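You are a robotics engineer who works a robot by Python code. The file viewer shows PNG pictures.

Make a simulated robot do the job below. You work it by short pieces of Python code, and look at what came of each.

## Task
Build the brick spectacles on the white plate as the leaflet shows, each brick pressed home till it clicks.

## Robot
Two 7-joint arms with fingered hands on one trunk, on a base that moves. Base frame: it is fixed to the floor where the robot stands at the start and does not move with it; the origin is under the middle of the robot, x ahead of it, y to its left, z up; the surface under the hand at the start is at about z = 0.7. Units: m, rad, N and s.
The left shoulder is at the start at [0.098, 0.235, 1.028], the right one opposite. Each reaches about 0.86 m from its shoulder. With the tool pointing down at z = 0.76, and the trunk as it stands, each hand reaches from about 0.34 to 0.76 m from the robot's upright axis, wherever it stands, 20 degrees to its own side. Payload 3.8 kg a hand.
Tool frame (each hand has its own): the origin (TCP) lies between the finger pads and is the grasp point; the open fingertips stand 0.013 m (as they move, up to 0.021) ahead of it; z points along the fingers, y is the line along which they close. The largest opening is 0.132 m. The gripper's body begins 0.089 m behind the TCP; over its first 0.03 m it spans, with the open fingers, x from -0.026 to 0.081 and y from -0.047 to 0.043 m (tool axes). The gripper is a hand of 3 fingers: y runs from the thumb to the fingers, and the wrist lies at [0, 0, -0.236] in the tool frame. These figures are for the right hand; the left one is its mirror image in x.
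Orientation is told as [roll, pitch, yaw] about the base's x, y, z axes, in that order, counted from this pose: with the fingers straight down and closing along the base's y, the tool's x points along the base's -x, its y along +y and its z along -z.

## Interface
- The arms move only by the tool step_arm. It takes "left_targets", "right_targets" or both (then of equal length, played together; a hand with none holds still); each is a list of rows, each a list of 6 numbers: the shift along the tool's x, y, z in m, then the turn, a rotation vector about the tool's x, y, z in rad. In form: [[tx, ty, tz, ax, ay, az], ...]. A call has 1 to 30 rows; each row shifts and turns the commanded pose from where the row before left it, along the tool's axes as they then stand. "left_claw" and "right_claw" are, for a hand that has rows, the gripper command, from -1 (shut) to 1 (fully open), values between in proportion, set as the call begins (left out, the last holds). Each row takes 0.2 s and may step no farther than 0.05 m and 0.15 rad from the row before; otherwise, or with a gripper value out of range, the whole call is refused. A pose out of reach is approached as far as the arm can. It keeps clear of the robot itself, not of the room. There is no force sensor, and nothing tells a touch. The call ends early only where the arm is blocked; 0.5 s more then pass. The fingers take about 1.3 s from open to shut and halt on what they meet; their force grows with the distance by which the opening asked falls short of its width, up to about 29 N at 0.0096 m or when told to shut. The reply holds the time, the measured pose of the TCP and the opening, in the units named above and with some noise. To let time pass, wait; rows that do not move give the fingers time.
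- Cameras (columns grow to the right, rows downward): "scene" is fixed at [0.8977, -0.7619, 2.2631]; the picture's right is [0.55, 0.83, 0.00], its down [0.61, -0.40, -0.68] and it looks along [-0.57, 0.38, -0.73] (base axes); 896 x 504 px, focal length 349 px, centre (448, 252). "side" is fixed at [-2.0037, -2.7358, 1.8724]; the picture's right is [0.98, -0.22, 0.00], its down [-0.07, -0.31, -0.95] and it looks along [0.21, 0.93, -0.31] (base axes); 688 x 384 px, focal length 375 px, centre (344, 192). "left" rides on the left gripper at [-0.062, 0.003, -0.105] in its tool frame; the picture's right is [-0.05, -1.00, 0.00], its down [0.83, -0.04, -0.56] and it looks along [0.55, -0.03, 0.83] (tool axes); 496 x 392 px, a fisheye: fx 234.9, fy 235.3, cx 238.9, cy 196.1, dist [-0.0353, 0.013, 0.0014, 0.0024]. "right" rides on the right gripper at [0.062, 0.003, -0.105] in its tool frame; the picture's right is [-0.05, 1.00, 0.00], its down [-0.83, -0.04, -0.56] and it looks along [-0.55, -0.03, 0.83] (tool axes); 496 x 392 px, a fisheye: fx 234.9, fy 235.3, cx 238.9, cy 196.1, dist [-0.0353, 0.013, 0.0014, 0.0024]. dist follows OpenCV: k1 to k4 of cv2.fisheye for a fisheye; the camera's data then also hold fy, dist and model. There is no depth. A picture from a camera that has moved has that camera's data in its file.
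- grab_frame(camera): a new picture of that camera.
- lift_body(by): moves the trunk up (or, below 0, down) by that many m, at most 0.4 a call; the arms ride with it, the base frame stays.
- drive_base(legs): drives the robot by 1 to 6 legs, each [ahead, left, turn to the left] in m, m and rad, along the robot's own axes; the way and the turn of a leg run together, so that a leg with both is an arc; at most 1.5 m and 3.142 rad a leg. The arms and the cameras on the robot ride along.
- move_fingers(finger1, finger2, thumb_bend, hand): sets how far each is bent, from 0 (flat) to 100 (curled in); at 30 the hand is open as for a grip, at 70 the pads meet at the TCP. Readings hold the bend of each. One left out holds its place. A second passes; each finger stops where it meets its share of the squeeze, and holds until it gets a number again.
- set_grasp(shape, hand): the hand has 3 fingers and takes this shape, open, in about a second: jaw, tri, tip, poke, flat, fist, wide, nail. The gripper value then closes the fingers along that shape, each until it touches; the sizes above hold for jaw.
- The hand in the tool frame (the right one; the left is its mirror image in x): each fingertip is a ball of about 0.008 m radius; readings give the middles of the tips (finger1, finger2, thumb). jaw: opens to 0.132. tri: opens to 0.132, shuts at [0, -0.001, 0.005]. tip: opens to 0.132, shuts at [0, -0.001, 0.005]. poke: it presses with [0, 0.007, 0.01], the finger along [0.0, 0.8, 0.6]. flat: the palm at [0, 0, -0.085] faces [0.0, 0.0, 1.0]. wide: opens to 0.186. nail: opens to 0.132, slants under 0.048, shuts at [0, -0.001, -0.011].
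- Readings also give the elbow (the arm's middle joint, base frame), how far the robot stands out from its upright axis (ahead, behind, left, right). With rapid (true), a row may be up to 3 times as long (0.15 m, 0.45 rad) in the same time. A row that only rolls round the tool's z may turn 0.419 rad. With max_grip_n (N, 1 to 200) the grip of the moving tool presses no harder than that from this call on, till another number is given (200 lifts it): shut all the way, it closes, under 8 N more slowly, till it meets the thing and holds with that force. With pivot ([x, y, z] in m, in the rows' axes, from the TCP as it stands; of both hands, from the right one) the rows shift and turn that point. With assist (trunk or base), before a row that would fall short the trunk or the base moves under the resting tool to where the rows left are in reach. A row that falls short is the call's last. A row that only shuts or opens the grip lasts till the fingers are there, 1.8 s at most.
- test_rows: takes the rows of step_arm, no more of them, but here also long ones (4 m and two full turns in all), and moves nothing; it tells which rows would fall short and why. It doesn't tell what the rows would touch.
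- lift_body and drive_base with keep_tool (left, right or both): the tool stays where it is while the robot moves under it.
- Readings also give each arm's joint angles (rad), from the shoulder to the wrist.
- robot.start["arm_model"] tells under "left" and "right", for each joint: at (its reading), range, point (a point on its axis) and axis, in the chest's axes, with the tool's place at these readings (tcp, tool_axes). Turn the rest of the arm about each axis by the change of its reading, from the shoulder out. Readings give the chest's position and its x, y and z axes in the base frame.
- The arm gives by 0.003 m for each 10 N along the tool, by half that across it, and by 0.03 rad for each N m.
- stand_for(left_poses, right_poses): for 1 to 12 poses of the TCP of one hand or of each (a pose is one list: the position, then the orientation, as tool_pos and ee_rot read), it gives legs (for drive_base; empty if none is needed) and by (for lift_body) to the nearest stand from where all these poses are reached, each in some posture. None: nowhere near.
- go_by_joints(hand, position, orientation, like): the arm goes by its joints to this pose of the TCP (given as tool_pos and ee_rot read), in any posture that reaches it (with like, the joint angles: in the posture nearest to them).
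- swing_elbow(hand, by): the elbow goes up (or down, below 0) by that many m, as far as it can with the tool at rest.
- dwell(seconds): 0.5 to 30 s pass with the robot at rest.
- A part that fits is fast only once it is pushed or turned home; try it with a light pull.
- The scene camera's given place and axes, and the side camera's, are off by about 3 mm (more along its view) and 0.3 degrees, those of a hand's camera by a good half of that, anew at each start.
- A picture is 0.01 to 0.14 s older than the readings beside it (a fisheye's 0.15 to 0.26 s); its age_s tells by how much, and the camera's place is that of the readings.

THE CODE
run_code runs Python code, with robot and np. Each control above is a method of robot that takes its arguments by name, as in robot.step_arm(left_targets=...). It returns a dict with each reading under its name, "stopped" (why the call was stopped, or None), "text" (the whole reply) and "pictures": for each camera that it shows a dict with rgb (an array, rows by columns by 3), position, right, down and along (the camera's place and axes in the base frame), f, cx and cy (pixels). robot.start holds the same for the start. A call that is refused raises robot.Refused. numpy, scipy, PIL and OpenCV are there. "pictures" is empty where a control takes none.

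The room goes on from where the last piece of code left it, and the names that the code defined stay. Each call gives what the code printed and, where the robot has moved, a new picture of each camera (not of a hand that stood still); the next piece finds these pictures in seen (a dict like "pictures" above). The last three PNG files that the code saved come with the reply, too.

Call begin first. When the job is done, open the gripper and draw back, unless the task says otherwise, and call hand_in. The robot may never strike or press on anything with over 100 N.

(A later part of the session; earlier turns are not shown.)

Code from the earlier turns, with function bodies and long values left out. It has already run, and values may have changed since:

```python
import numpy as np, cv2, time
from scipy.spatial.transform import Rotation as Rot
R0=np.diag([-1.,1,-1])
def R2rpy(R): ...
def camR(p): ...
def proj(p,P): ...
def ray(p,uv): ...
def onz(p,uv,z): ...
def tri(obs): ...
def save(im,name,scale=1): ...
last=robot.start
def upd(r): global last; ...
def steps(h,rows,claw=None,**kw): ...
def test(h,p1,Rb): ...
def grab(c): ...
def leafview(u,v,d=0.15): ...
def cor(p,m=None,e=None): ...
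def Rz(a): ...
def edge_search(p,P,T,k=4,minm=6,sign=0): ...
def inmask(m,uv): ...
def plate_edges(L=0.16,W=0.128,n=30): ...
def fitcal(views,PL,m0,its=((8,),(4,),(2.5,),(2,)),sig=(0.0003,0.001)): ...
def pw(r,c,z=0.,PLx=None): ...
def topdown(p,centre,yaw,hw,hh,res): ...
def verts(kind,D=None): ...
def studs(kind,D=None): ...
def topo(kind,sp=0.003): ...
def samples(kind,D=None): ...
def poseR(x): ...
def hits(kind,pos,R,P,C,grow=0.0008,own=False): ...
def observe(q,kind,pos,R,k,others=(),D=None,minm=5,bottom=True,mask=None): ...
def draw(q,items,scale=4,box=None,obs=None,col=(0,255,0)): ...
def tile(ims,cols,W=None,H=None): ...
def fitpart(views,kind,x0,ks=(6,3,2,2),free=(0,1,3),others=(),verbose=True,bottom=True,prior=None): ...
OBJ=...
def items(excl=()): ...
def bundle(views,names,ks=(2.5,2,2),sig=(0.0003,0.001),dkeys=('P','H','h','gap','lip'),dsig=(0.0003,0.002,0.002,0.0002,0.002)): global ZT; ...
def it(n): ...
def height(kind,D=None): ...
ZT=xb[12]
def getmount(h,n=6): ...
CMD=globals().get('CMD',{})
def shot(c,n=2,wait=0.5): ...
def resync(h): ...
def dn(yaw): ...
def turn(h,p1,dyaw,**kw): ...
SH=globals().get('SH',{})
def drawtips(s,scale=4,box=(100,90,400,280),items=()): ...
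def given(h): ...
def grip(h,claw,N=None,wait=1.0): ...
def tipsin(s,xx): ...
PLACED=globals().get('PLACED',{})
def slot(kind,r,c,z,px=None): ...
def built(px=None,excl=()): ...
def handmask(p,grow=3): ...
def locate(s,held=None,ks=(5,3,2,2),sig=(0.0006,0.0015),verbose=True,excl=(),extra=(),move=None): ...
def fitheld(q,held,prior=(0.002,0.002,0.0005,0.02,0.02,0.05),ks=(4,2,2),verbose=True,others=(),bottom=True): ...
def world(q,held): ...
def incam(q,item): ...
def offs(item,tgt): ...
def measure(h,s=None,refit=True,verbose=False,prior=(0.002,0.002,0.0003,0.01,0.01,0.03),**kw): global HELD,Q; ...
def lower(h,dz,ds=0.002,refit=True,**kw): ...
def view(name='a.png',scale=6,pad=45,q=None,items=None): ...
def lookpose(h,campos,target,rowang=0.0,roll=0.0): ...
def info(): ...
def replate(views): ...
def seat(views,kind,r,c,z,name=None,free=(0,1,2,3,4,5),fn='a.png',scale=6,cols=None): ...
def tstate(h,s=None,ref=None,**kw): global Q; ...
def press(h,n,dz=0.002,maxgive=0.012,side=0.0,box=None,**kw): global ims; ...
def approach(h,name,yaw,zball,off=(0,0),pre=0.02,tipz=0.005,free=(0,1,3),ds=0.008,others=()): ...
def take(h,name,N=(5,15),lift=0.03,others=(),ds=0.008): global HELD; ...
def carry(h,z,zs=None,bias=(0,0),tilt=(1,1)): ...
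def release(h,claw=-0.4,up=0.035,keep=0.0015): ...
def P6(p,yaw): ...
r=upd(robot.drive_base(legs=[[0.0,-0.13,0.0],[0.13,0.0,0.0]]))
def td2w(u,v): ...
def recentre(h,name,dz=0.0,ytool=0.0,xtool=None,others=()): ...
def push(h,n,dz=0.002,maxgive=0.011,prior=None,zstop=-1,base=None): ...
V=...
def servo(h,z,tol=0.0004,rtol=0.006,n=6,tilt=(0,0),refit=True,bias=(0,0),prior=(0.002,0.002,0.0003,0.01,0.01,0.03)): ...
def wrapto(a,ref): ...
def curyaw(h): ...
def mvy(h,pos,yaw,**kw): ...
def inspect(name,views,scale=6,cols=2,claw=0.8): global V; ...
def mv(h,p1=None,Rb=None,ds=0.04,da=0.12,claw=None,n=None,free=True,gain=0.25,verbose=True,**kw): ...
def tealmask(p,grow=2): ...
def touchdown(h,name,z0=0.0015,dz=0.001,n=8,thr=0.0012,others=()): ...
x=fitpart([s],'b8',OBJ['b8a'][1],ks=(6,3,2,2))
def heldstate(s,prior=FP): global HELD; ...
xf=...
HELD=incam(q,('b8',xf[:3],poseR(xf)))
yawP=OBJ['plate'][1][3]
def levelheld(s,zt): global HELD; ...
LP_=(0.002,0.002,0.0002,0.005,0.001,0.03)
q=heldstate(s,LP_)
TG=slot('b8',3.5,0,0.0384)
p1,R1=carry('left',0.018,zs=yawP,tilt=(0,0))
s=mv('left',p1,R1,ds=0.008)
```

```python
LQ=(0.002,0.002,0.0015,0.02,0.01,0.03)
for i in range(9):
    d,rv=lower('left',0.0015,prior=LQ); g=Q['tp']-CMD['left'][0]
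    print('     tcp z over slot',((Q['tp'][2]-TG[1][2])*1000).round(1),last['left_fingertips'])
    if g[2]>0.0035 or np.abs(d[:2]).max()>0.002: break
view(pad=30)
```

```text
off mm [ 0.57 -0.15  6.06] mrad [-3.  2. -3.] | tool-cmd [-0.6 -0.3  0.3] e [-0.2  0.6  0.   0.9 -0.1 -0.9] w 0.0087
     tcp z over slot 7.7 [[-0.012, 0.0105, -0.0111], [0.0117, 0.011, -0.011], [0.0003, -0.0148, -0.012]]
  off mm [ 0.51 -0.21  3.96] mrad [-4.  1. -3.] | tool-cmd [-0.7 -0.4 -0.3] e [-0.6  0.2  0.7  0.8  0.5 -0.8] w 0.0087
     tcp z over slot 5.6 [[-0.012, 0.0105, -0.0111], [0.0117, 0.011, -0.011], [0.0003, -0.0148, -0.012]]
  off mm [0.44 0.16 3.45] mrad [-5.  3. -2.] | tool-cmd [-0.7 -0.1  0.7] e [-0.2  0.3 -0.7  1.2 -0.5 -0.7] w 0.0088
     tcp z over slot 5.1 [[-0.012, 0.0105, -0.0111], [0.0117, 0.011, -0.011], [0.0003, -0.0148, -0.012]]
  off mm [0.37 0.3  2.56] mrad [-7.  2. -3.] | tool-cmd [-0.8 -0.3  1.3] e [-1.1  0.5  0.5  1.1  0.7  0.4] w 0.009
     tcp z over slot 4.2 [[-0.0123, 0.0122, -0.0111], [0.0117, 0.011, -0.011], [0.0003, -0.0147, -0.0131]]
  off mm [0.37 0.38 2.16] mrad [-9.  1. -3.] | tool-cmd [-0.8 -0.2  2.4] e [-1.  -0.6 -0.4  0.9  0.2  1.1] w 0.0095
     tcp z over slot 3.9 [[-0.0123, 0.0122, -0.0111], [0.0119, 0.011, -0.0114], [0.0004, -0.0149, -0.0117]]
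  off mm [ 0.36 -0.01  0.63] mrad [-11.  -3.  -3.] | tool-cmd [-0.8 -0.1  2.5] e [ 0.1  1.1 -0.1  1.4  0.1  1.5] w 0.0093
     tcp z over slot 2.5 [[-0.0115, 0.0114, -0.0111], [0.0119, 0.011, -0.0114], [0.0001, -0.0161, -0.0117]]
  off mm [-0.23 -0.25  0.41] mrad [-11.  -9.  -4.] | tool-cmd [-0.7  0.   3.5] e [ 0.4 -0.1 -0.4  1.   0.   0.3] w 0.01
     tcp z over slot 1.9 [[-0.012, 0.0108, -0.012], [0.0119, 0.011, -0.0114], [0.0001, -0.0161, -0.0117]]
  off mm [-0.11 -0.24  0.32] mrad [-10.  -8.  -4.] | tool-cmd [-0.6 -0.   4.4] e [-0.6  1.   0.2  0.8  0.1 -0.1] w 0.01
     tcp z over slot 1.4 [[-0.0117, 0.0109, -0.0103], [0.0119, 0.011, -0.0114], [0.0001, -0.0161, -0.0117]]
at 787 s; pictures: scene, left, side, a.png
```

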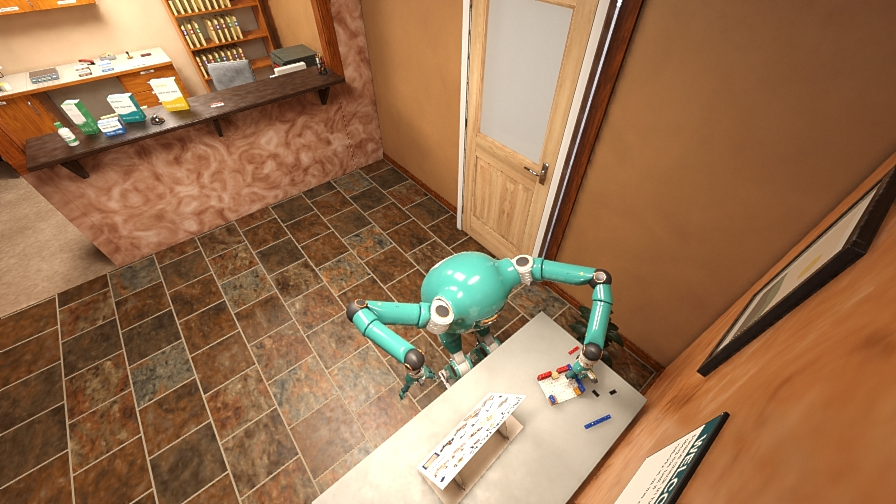

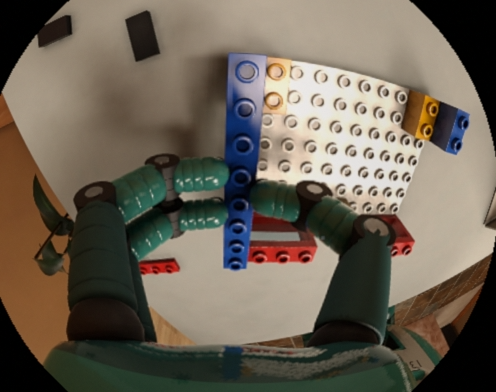

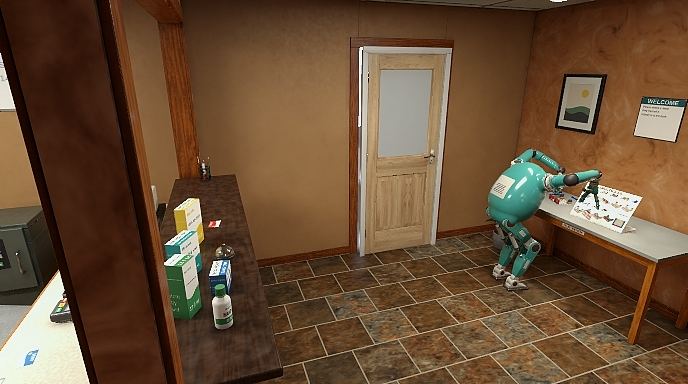

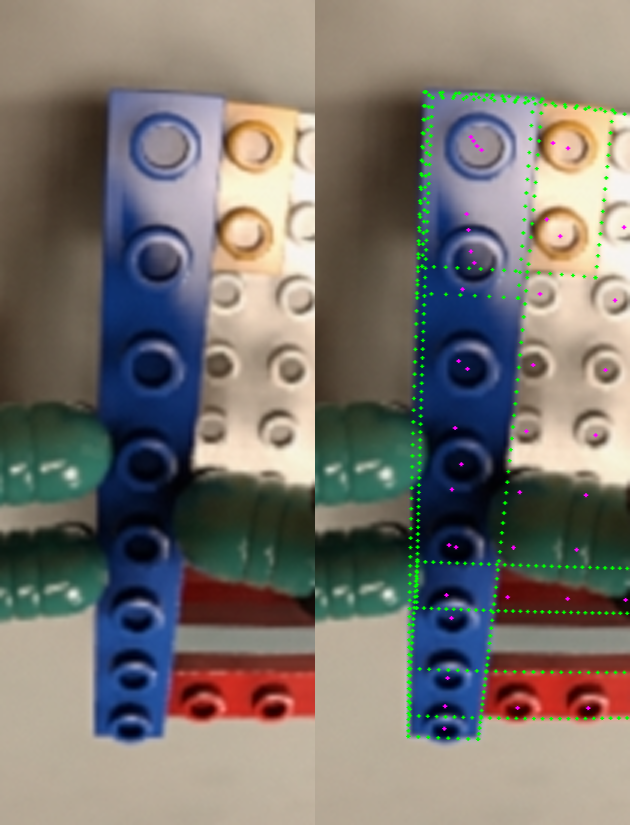

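```python
grip('left',-1,14,0.5)
for i in range(6):
    d,rv=lower('left',0.0015,prior=LQ); g=Q['tp']-CMD['left'][0]
    print('     tcp z over slot',((Q['tp'][2]-TG[1][2])*1000).round(1),last['left_fingertips'])
    if g[2]>0.0075 or np.abs(d[:2]).max()>0.002 or last['left_width']>0.0125: break
release('left',claw=-0.55,up=0.04)
PLACED['b8a']=('b8',3.5,0,0.0384); del OBJ['b8a']
upd(robot.set_grasp(shape='jaw',hand='left'))
d,rv,qs=inspect('b8a',[(0,-0.0,0.795,-1.57),(0.02,0.0,0.795,-0.5),(0.0,0.03,0.79,1.57),(-0.01,0.02,0.79,2.4)],claw=None,scale=4)
```

```text
w 0.0095 [[-0.0117, 0.0109, -0.0103], [0.0119, 0.011, -0.0114], [0.0001, -0.0161, -0.0117]] [73.0, 73.0, 55.0]
  off mm [-0.2  -0.15 -0.13] mrad [-10.  -5.  -2.] | tool-cmd [-0.6 -0.1  5. ] e [-1.2  0.5  0.3  1.   0.4  0.3] w 0.0096
     tcp z over slot 0.4 [[-0.0117, 0.0109, -0.0103], [0.013, 0.0106, -0.0106], [0.0001, -0.0161, -0.0117]]
  off mm [-0.21 -0.12 -0.19] mrad [-9. -4. -2.] | tool-cmd [-0.6 -0.1  6.3] e [-1.3  0.6  0.3  1.1  0.5  0.4] w 0.0098
     tcp z over slot 0.2 [[-0.012, 0.0119, -0.0119], [0.0118, 0.0111, -0.0121], [0.0001, -0.0161, -0.0117]]
  off mm [-0.19 -0.13 -0.17] mrad [-8. -5. -1.] | tool-cmd [-0.6 -0.2  7.5] e [-1.3  0.5  0.3  1.1  0.4  0.4] w 0.0103
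     tcp z over slot -0.0 [[-0.012, 0.0119, -0.0119], [0.0118, 0.0111, -0.0121], [0.0002, -0.0162, -0.0127]]
w 0.0287 [[-0.0113, 0.0217, -0.0113], [0.0112, 0.0228, -0.0105], [-0.0001, -0.0241, -0.0115]] [66.0, 66.0, 49.0]
left at [0.6735 0.0715 0.7814] yaw -0.261 err mm [-1.2  0.5 -0.6] mrad [-4. -1. -3.] w 0.0287
[2.485, 1.178, -2.14, 1.758, -1.196, 1.073, 1.436]
plate moved mm/mrad [ 0.5  0.1  0.4 -3.6] scatter [0.6 1.1 0.9 1.1]
b8a seat off mm [0.23 0.19 0.06] mrad [31. -1.  2.]
at 811 s; pictures: scene, left, side, a.png
```

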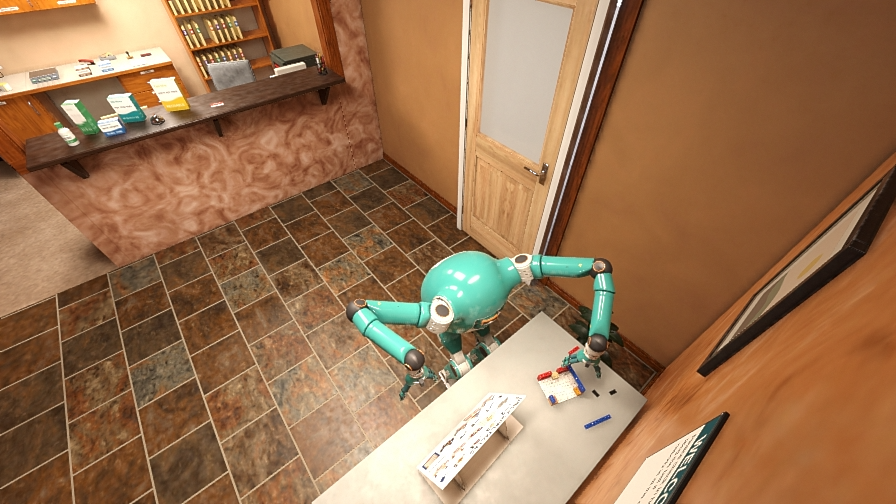

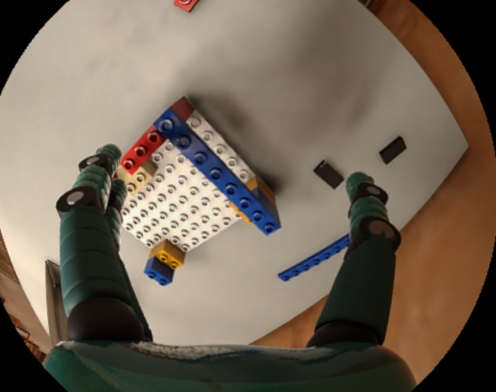

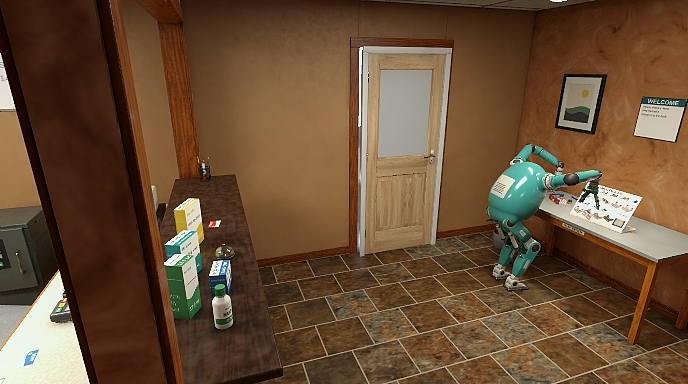

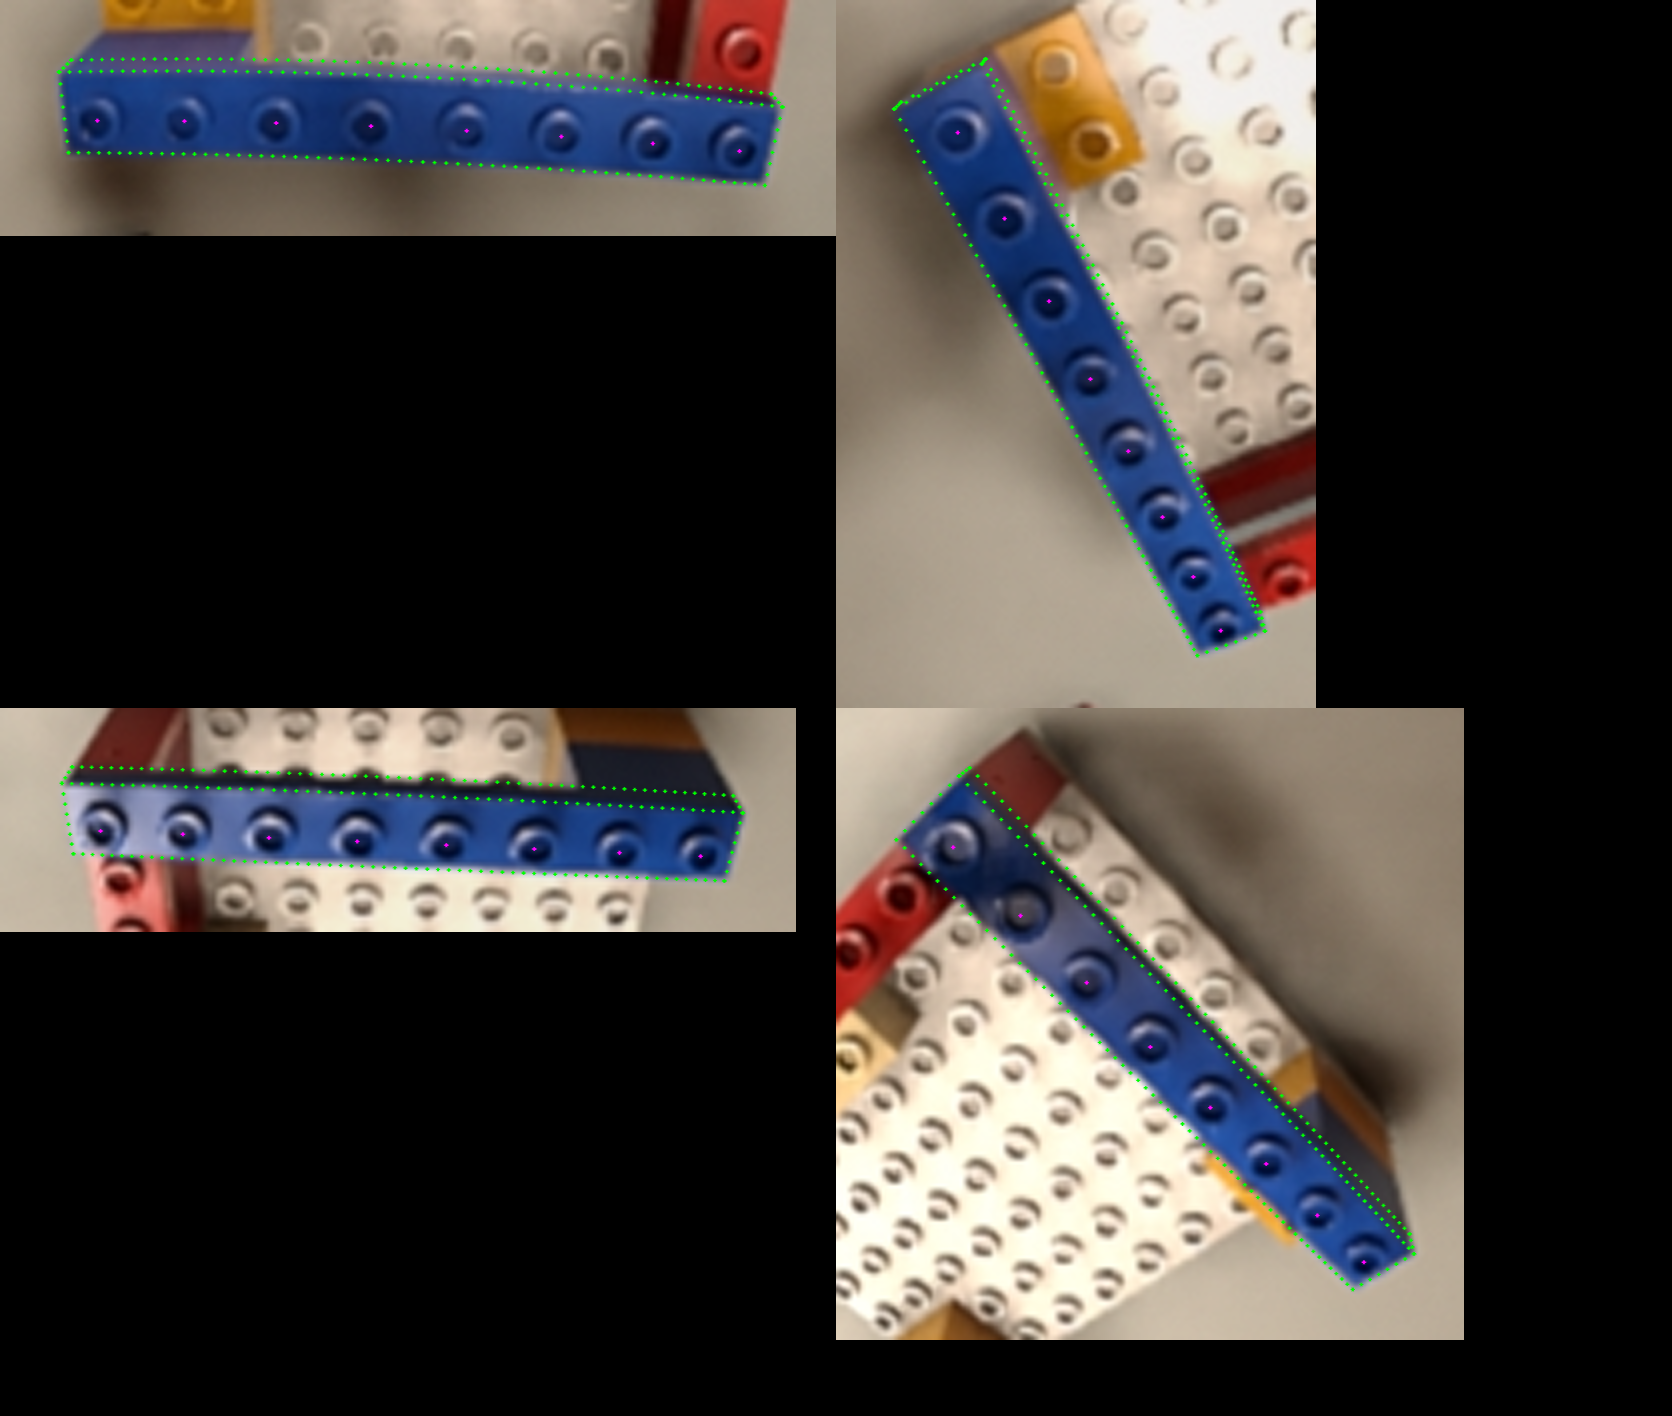

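```python
x=OBJ['b8b'][1]
mv('left',[0.74,0.04,0.80],dn(1.35))
test('left',np.r_[x[:2],ZT-0.003],dn(x[3]+np.pi))
sd=grab('side')
def ony(p,uv,y): d=ray(p,uv)[0]; return p['position']+d*(y-p['position'][1])/d[1]
def onx(p,uv,x): d=ray(p,uv)[0]; return p['position']+d*(x-p['position'][0])/d[0]
for n,uv in dict(hip=(285,490),knee=(410,610),thigh=(365,530),thigh2=(330,492)).items(): print(n,ony(sd,np.array(uv)/5+[430,120],-0.15).round(3))
for n,uv in dict(top=(900,612),apron=(900,650)).items(): print(n,onx(sd,np.array(uv)/5+[430,120],0.33).round(3))
im=cv2.resize(sd['rgb'][150:300,460:620],None,fx=7,fy=7,interpolation=cv2.INTER_CUBIC)
for X in np.arange(0.1,0.45,0.05):
    for Z in np.arange(0.4,0.85,0.05):
        u=(proj(sd,[X,-0.27,Z])[0]-[460,150]+0.5)*7; cv2.circle(im,(int(u[0]),int(u[1])),3,(255,0,0) if abs(X-0.3)<1e-3 or abs(Z-0.6)<1e-3 else (255,255,0),-1)
save(im,'a.png')
```

```text
left at [0.7394 0.0397 0.7996] yaw 1.353 err mm [-0.6 -0.3 -0.4] mrad [-5. -2.  3.] w 0.1318
left hand would fall short: row 2 (row 2: the arm is stretched; short by 0.017 m and 0.0 rad; the last pose is in reach with the trunk moved by -0.05 m; with assist the robot looks for a place from which the rows are in reach)
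left fingertips at the last pose, as now bent (base frame): [[0.785, 0.052, 0.692], [0.779, 0.029, 0.692], [0.927, 0.008, 0.693]]
hip [-0.189 -0.15   0.674]
knee [ 0.089 -0.15   0.422]
thigh [-0.024 -0.15   0.586]
thigh2 [-0.103 -0.15   0.663]
top [ 0.33  -0.828  0.715]
apron [ 0.33  -0.841  0.663]
at 813 s; pictures: scene, left, side, a.png
```

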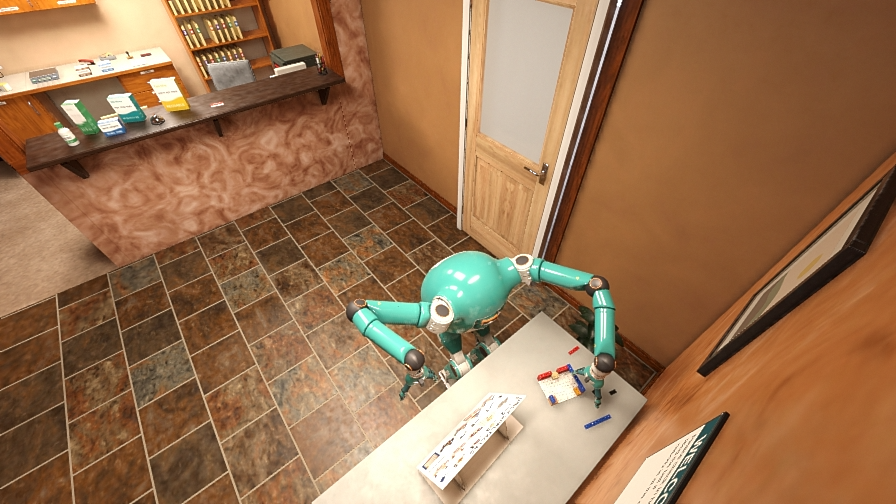

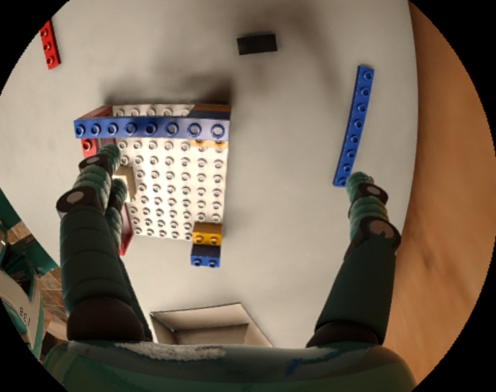

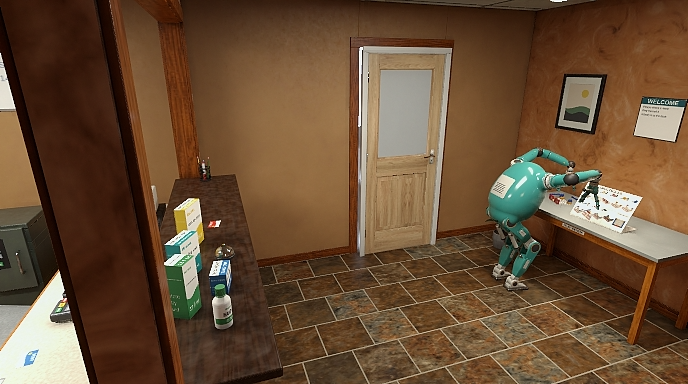

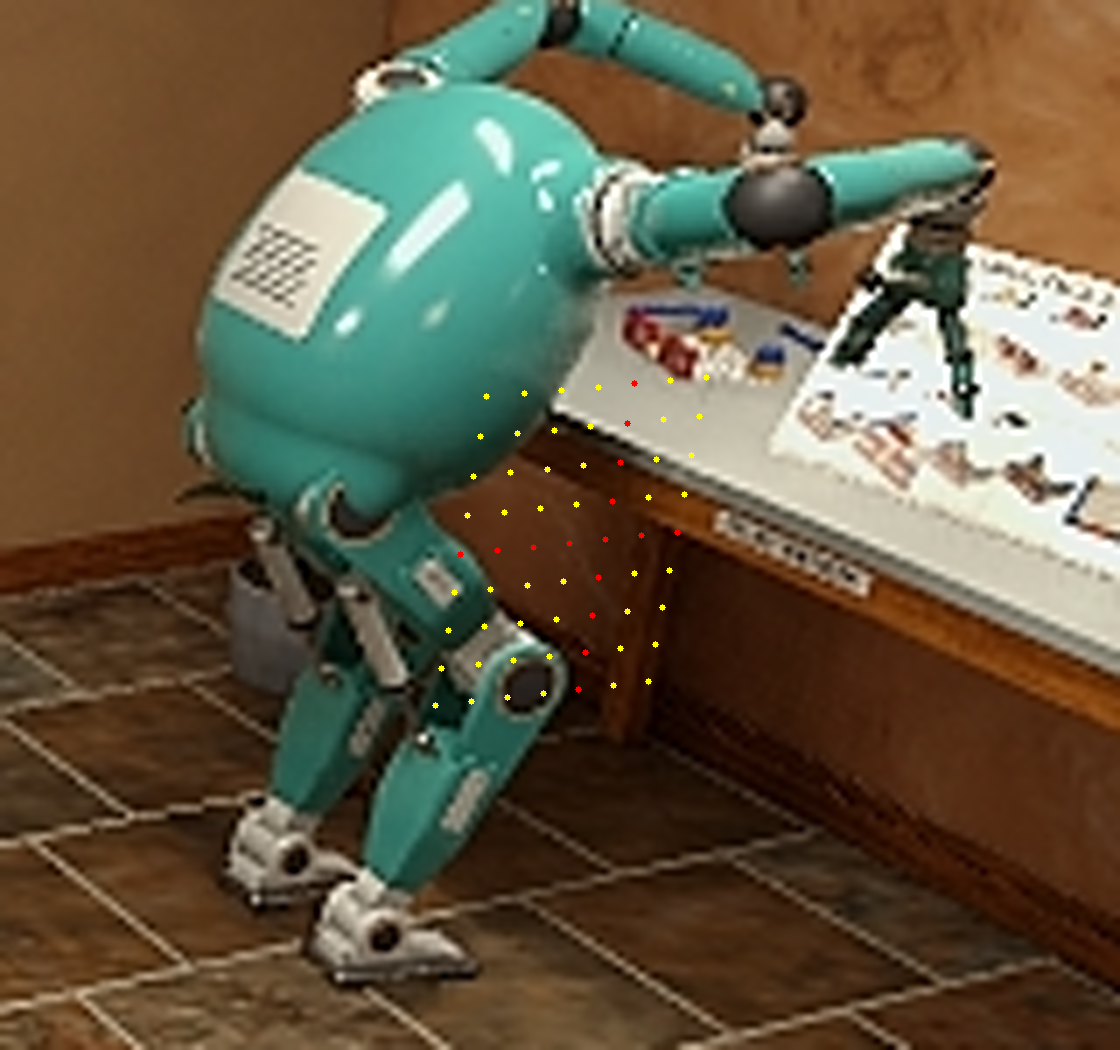

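```python
mv('left',[0.66,0.03,0.81]); mv('right',[0.33,-0.56,0.90])
r=upd(robot.drive_base(legs=[[0.06,0.0,0.0]])); print(r['robot x, y, heading'],r['stopped'])
resync('left'); resync('right')
V=[SH['left'],mvy('left',[0.69,0.0,0.80],0.3),mvy('left',[0.68,0.0,0.80],-0.9)]; replate(V)
upd(robot.set_grasp(shape='nail',hand='left')); grip('left',-0.58,5,0.7)
def nailover(name,yaw,others=(),yoff=0.0012,hi=0.735):
    kind,x=OBJ[name]; dy=yaw-x[3]
    s1=mv('left',[x[0],x[1],hi],dn(yaw)); s2=mv('left',[x[0],x[1],0.715],ds=0.01); print(last['left_joint angles'])
    x=fitpart([s1,s2],kind,x,others=others); OBJ[name][1]=x
    s=mv('left',np.r_[x[:2],ZT+0.004]+dn(x[3]+dy)[:,1]*yoff,dn(x[3]+dy),ds=0.006)
    x=fitpart([s],kind,x,others=others); OBJ[name][1]=x; print(tipsin(s,x).tolist())
    save(drawtips(s,items=[(kind,x[:3],poseR(x))],scale=4,box=(100,20,400,300)),'a.png'); return s
x=OBJ['b8b'][1]
mvy('left',[0.84,0.02,0.79],x[3])
s=nailover('b8b',x[3])
```

```text
left at [0.659  0.0299 0.8088] yaw 1.353 err mm [-1.  -0.1 -1.2] mrad [2. 3. 2.] w 0.1318
['t: 816.3', 'right hand out of reach, approached as far as the arm can: row 1 (row 1: joint 2 at its end (1 is at the shoulder); short by 0.013 m and 0.0 rad)', "right joints allow a turn about the tool's z of: [4.014, -1.92]", 'trunk travel left (down, up): [-0.324, 0.158]', 'robot x, y, heading: [0.13, -0.1292, -0.002]', 'stands out: [0.614, 0.284, 0.456, 0.6]'] [ 0.03802902  0.0005517  -0.00137864] [ 0.00130277 -0.00033117  0.00022549]
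Traceback (most recent call last):
  File "code80", line 2, in <module>
    mv('left',[0.66,0.03,0.81]); mv('right',[0.33,-0.56,0.90])
                                 ~~^^^^^^^^^^^^^^^^^^^^^^^^^^^
  File "code59", line 12, in mv
    raise RuntimeError('move fell short or was stopped; tracked pose reset')
RuntimeError: move fell short or was stopped; tracked pose reset
at 817 s; pictures: scene, right, left, side
```

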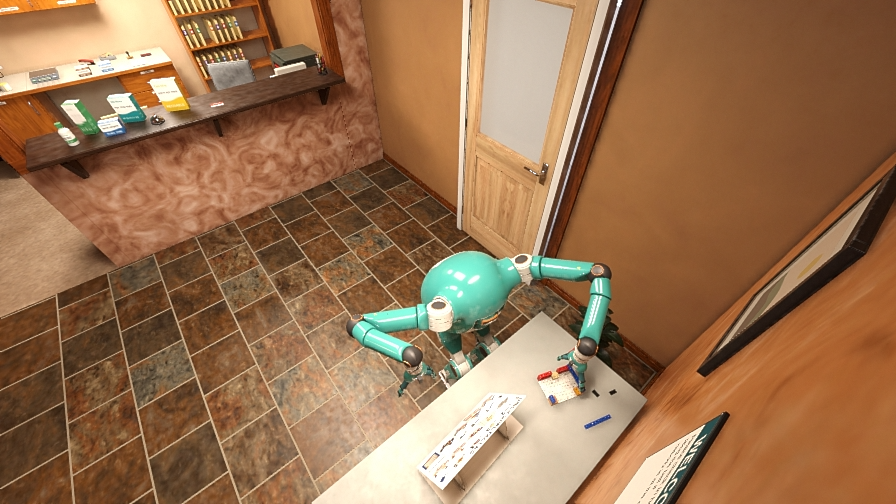

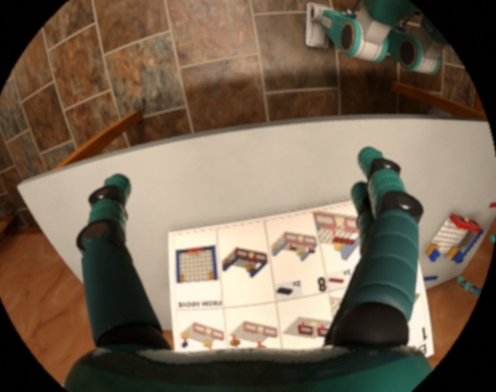

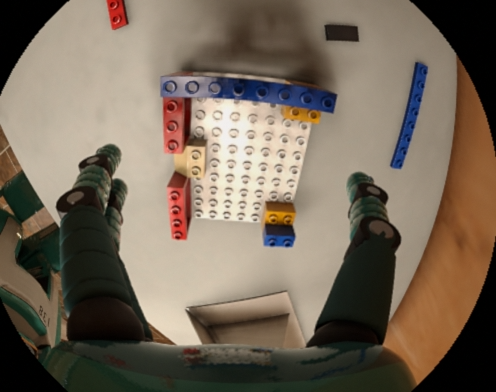

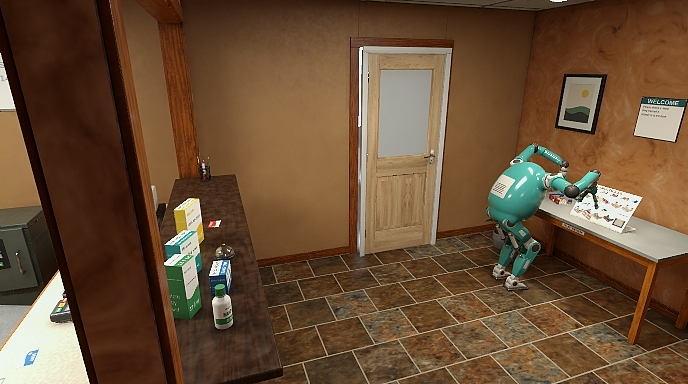

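```python
q=cor(shot('left'))
im=q['rgb'].astype(int)
for v in (80,110,140,170,200):
    row=im[v,420:480]; k=np.argmax(np.abs(np.diff(row[:,2]))[5:55])+5+420.5
    print(v,k,onz(q,[k,v],ZT)[0].round(3))
sc_=robot.start['pictures']['scene']
# wall picture corners and skirting give the wall plane
sd=robot.start['pictures']['side']
print('frame corner',tri([(sc_,(699,368)),(sd,(556,126))]),tri([(sc_,(707,375)),(sd,(594,134))]))
print('sign',tri([(sc_,(724,412)),(sd,(642,97))]))
print('skirting',onz(sc_,[(656,372),(640,391)],0.08))
```

```text
80 456.5 [0.935 0.073 0.699]
110 455.5 [0.94  0.034 0.699]
140 452.5 [ 0.944 -0.008  0.699]
170 447.5 [ 0.949 -0.055  0.699]
200 440.5 [ 0.955 -0.108  0.699]
frame corner (array([0.85467521, 0.25828098, 1.27017039]), [array([  2.5, -42.8]), array([12.5,  8.6])]) (array([0.95588126, 0.07997981, 1.30218834]), [array([-0.1,  0.7]), array([-0.2, -0.1])])
sign (array([ 0.98516654, -0.26217128,  1.65073182]), [array([ 0. , -0.3]), array([0.1, 0. ])])
skirting [[0.83367232 0.89990588 0.08      ]
 [0.85297707 0.70711198 0.08      ]]
at 817 s; pictures: scene, side
```

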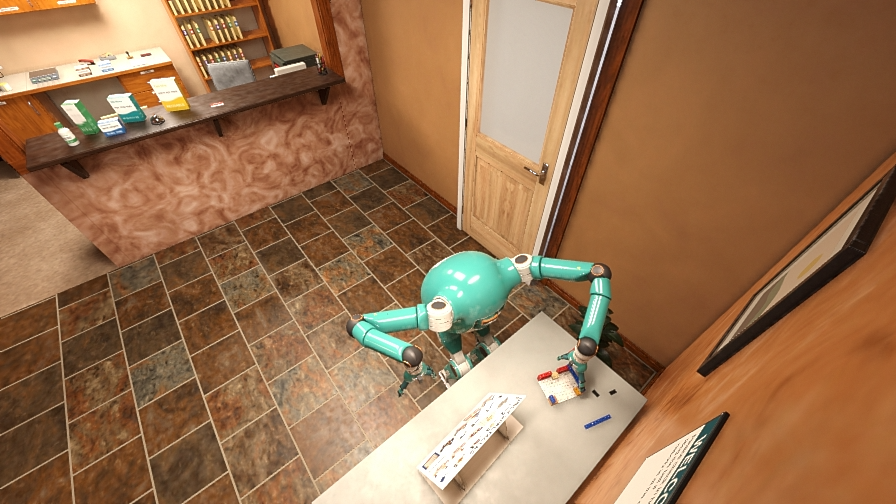

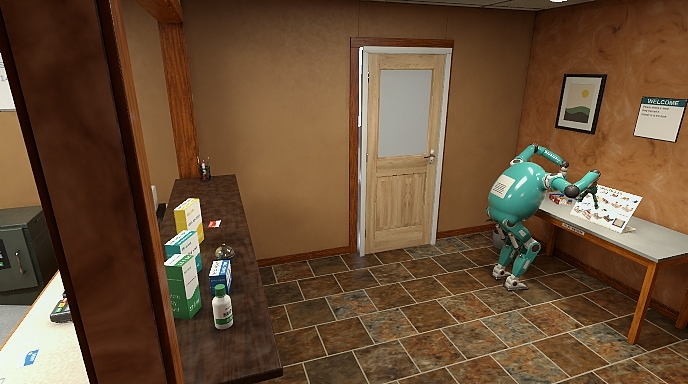

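```python
import inspect as _insp
print({k:(v[0],np.round(v[1],4).tolist()) for k,v in OBJ.items()})
print(PLACED)
r=upd(robot.drive_base(legs=[[0.06,0,0]]))
print(last['text'][:1500])
resync('left'); resync('right')
print(CMD['left'][0],CMD['right'][0])
```

```text
{'plate': ('plate', [0.6565, -0.0006, 0.699, -0.2605]), 'tan': ('tan', [0.3895, 0.1651, 0.699, -3.0388]), 'r4': ('r4', [0.5716, 0.1863, 0.699, -0.0075]), 'b8b': ('b8', [0.8536, 0.0237, 0.699, -1.7937]), 'k1': ('tile', [0.7685, 0.1102, 0.699, 1.5863]), 'k2': ('tile', [0.8074, 0.1779, 0.699, -0.1863])}
{'tan': ('tan', 0.5, 4.5, 0), 'w1': ('win', 0, 7.5, 0), 'w2': ('win', 0, 1.5, 0), 'y1': ('yel', 6.5, 0.5, 0), 'y2': ('yel', 6.5, 8.5, 0), 'b2b': ('b2', 6.5, 0, 0.0192), 'b2a': ('b2', 6.5, 9, 0.0192), 'b8a': ('b8', 3.5, 0, 0.0384)}
t: 818.8
left_tool_pos: [0.7168, 0.0304, 0.8091]
left_ee_rot: [0.001, -0.001, 1.353]
left_width: 0.1318
left_shape: jaw
left_bend: [30.0, 30.0, 30.0]
left_fingertips: [[-0.0116, 0.0742, 0.0055], [0.0115, 0.074, 0.0052], [0.0001, -0.0749, 0.0039]]
left_joint angles: [2.47, 1.091, -2.0, 1.772, -1.199, 1.15, 0.789]
left_elbow: [0.5489, 0.2486, 1.1607]
right_tool_pos: [0.4287, -0.5581, 0.9001]
right_ee_rot: [0.003, 0.0, 0.002]
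right_width: 0.131
right_shape: jaw
right_bend: [30.0, 30.0, 30.0]
right_fingertips: [[0.011, 0.0733, 0.0055], [-0.0117, 0.0735, 0.0055], [0.0004, -0.0747, 0.0039]]
right_joint angles: [2.443, 2.56, -1.546, 2.471, 1.918, -1.826, -1.115]
right_elbow: [0.1603, -0.6594, 1.0513]
trunk travel left (down, up): [-0.324, 0.157]
robot x, y, heading: [0.1917, -0.13, 0.005]
stands out: [0.614, 0.284, 0.456, 0.6]
chest position: [0.2424, -0.1305, 1.0238]
chest axes: [[0.8576, 0.0025, -0.5144], [-0.003, 1.0, 0.0], [0.5144, 0.0015, 0.8576]]
[0.71944299 0.03050869 0.81019113] [ 0.42981896 -0.55880851  0.89967685]
at 820 s; pictures: scene, right, left, side
```

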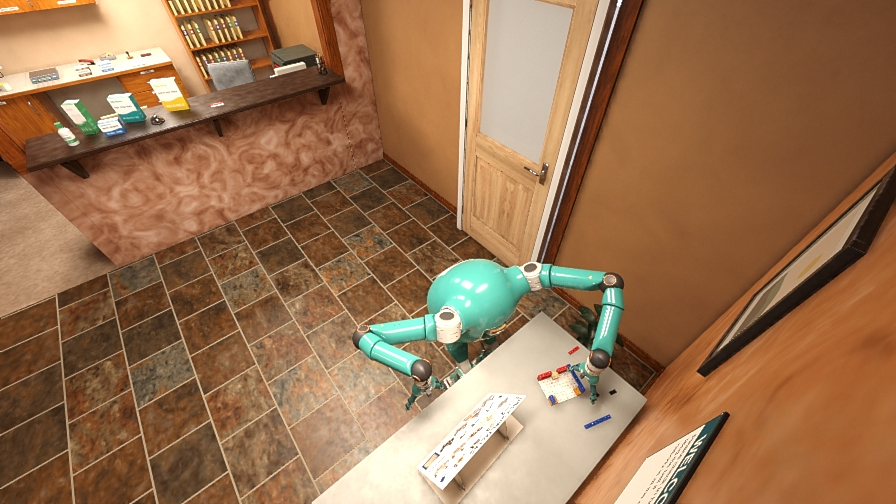

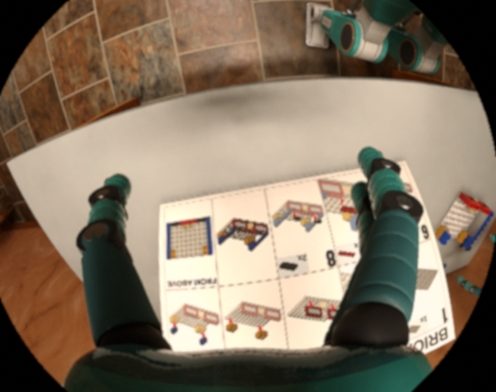

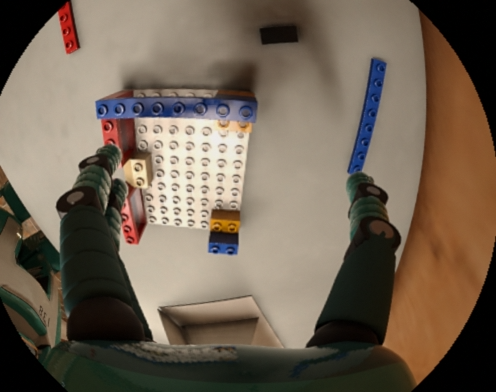

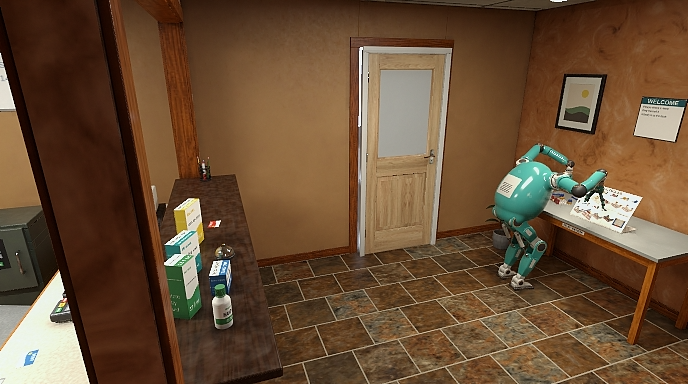

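```python
upd(robot.dwell(seconds=1.0)); resync('left')
print(CMD['left'][0], last['robot x, y, heading'])
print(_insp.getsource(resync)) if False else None
d=inspect('b8a',[(0.0,-0.03,0.805,1.6),(0.0,-0.0,0.80,1.3),(0.02,-0.05,0.80,1.0)],scale=5,claw=None)
```

```text
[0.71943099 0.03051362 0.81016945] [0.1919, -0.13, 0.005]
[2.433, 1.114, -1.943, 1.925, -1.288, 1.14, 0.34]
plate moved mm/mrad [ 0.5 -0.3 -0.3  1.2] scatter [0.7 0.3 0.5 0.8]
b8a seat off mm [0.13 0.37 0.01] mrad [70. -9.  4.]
at 826 s; pictures: scene, left, side
```

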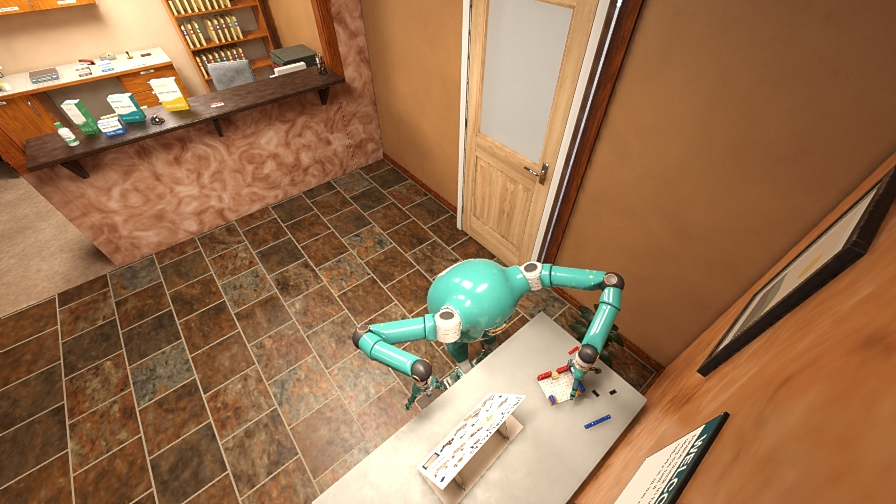

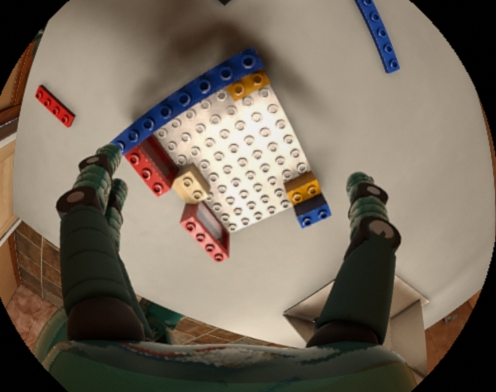

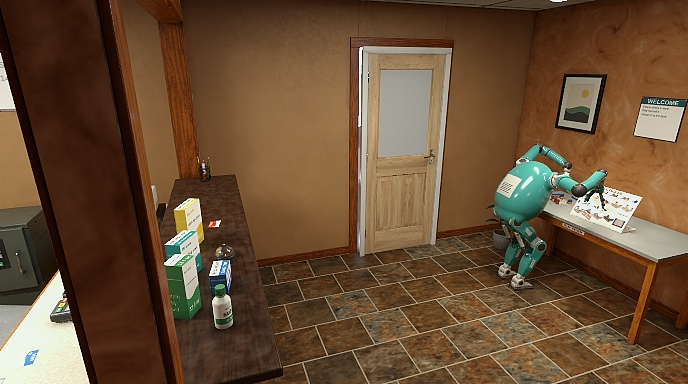

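```python
def nailover(name,yaw,claw=-0.58,zs=(0.745,0.715),off=0.001,zc=0.81,go=True):
    kind,x=OBJ[name]; h='left'
    mv(h,np.r_[CMD[h][0][:2],max(zc,CMD[h][0][2])],verbose=False)
    if last['left_shape']!='nail': upd(robot.set_grasp(shape='nail',hand=h))
    grip(h,claw,5,0.5)
    mvy(h,np.r_[x[:2],zc],yaw,verbose=False)
    vs=[]
    for z in zs:
        yw=yaw+(x[3]-OBJ[name][1][3])
        s=mv(h,np.r_[x[:2],z],dn(yw),ds=0.02,verbose=False); vs.append(s)
        xn=fitpart([s],kind,x,ks=(10,6,3,2,2))
        print(z,'fit',xn.round(4),'shift mm',((xn-x)[:4]*1000).round(1)); x=xn
    yw=yaw+(x[3]-OBJ[name][1][3]); OBJ[name]=[kind,x]
    save(tile([draw(cor(v),[it(name)],4) for v in vs],2),'a.png')
    return s,yw
print(type(OBJ['b8b']))
s,yw=nailover('b8b',-1.7937+np.pi)
print(yw,last['left_joint angles'],last['left_fingertips'])
```

```text
<class 'list'>
w 0.0284 [[-0.0119, 0.0218, -0.011], [0.0121, 0.021, -0.0104], [0.0004, -0.0227, -0.0118]] [66.0, 66.0, 51.0]
b8 [ 0.854   0.0262  0.699  -1.7927] n [51] med px 0.19
0.745 fit [ 0.854   0.0262  0.699  -1.7927] shift mm [0.4 2.4 0.  1. ]
b8 [ 0.8545  0.0258  0.699  -1.7925] n [45] med px 0.21
0.715 fit [ 0.8545  0.0258  0.699  -1.7925] shift mm [ 0.5 -0.4  0.   0.3]
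1.349106951940798 [2.145, 0.719, -1.929, 0.969, -1.112, 1.176, 0.365] [[-0.0119, 0.0218, -0.011], [0.0121, 0.021, -0.0104], [0.0004, -0.0227, -0.0118]]
at 835 s; pictures: scene, left, side, a.png
```

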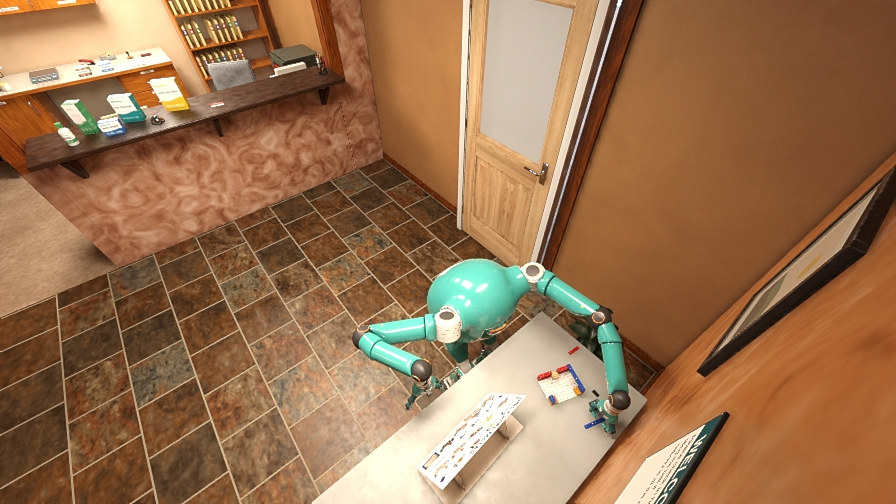

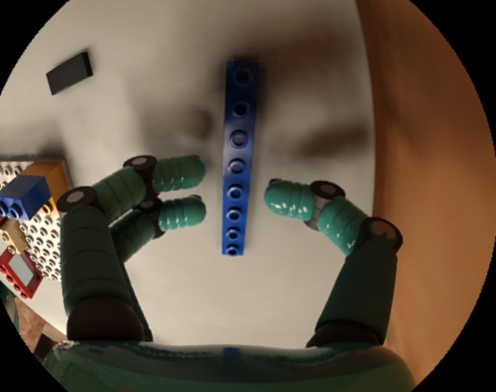

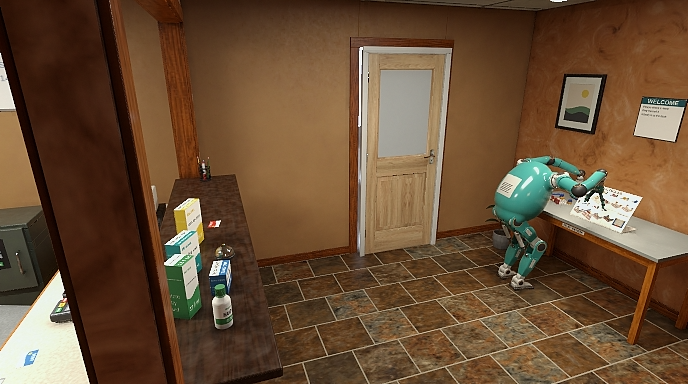

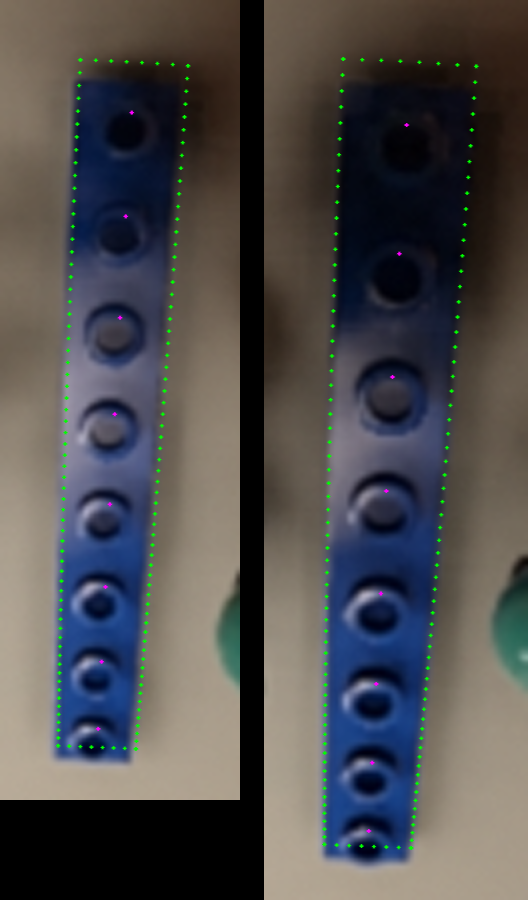

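```python
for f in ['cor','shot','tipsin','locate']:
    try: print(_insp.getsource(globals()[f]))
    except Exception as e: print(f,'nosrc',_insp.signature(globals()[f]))
s=shot('left',n=2); q=cor(s)
print(s['position']-q['position'], Rot.from_matrix(camR(q)@camR(s).T).as_rotvec())
x=fitpart([q],'b8',OBJ['b8b'][1],ks=(8,4,2,2)); print(x)
print(tipsin(s,x))
save(draw(q,[('b8',x[:3],poseR(x))],4),'a.png')
```

```text
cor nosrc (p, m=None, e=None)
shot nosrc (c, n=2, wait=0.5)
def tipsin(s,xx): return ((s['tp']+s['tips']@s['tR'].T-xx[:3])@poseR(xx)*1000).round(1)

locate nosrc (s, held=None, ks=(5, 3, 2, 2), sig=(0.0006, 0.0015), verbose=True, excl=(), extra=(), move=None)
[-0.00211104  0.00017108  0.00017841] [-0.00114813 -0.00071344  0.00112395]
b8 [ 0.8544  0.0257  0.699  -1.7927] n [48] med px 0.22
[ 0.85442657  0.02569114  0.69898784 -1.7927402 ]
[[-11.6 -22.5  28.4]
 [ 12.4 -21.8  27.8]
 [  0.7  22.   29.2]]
at 836 s; pictures: scene, side, a.png
```

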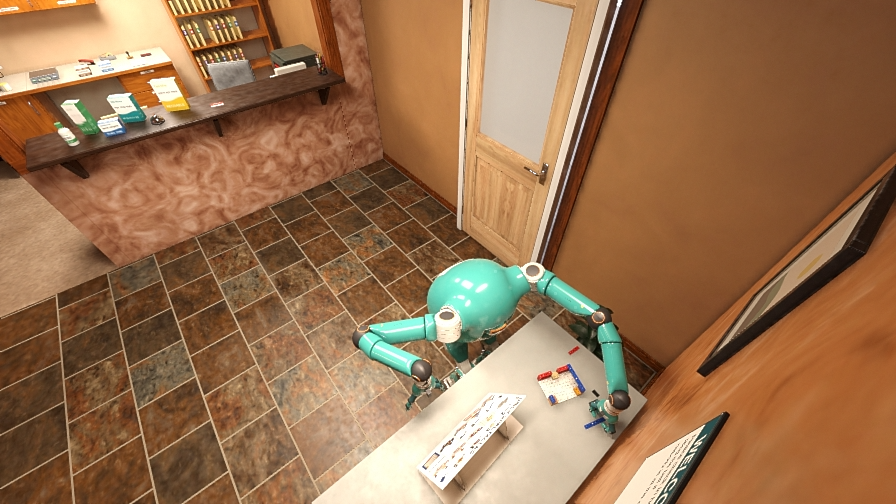

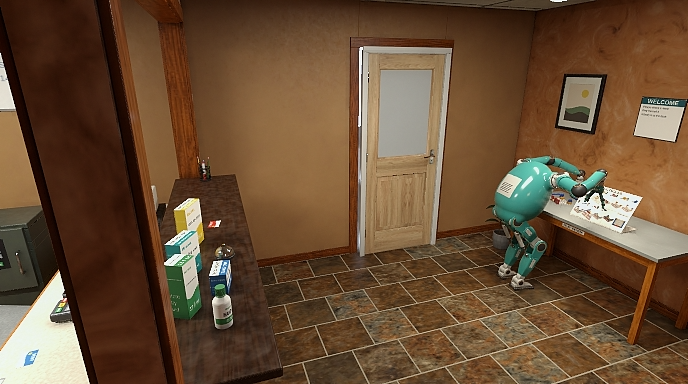

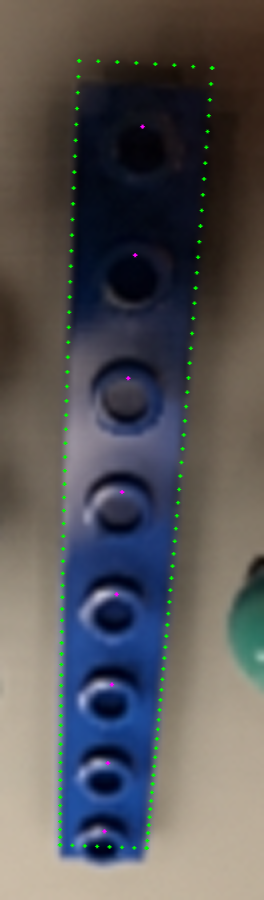

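```python
x0=np.array(OBJ['b8b'][1]); x0[:2]+=0.003*poseR(x0)[:2,0]
x=fitpart([q],'b8',x0,ks=(2,2,2)); print(x)
print(tipsin(s,x))
save(draw(q,[('b8',x[:3],poseR(x))],5),'a.png')
```

```text
b8 [ 0.8536  0.022   0.699  -1.7928] n [47] med px 0.17
[ 0.85358738  0.02198273  0.69898784 -1.79279721]
[[-15.4 -22.5  28.4]
 [  8.6 -21.8  27.8]
 [ -3.1  22.   29.2]]
at 836 s; pictures: a.png
```

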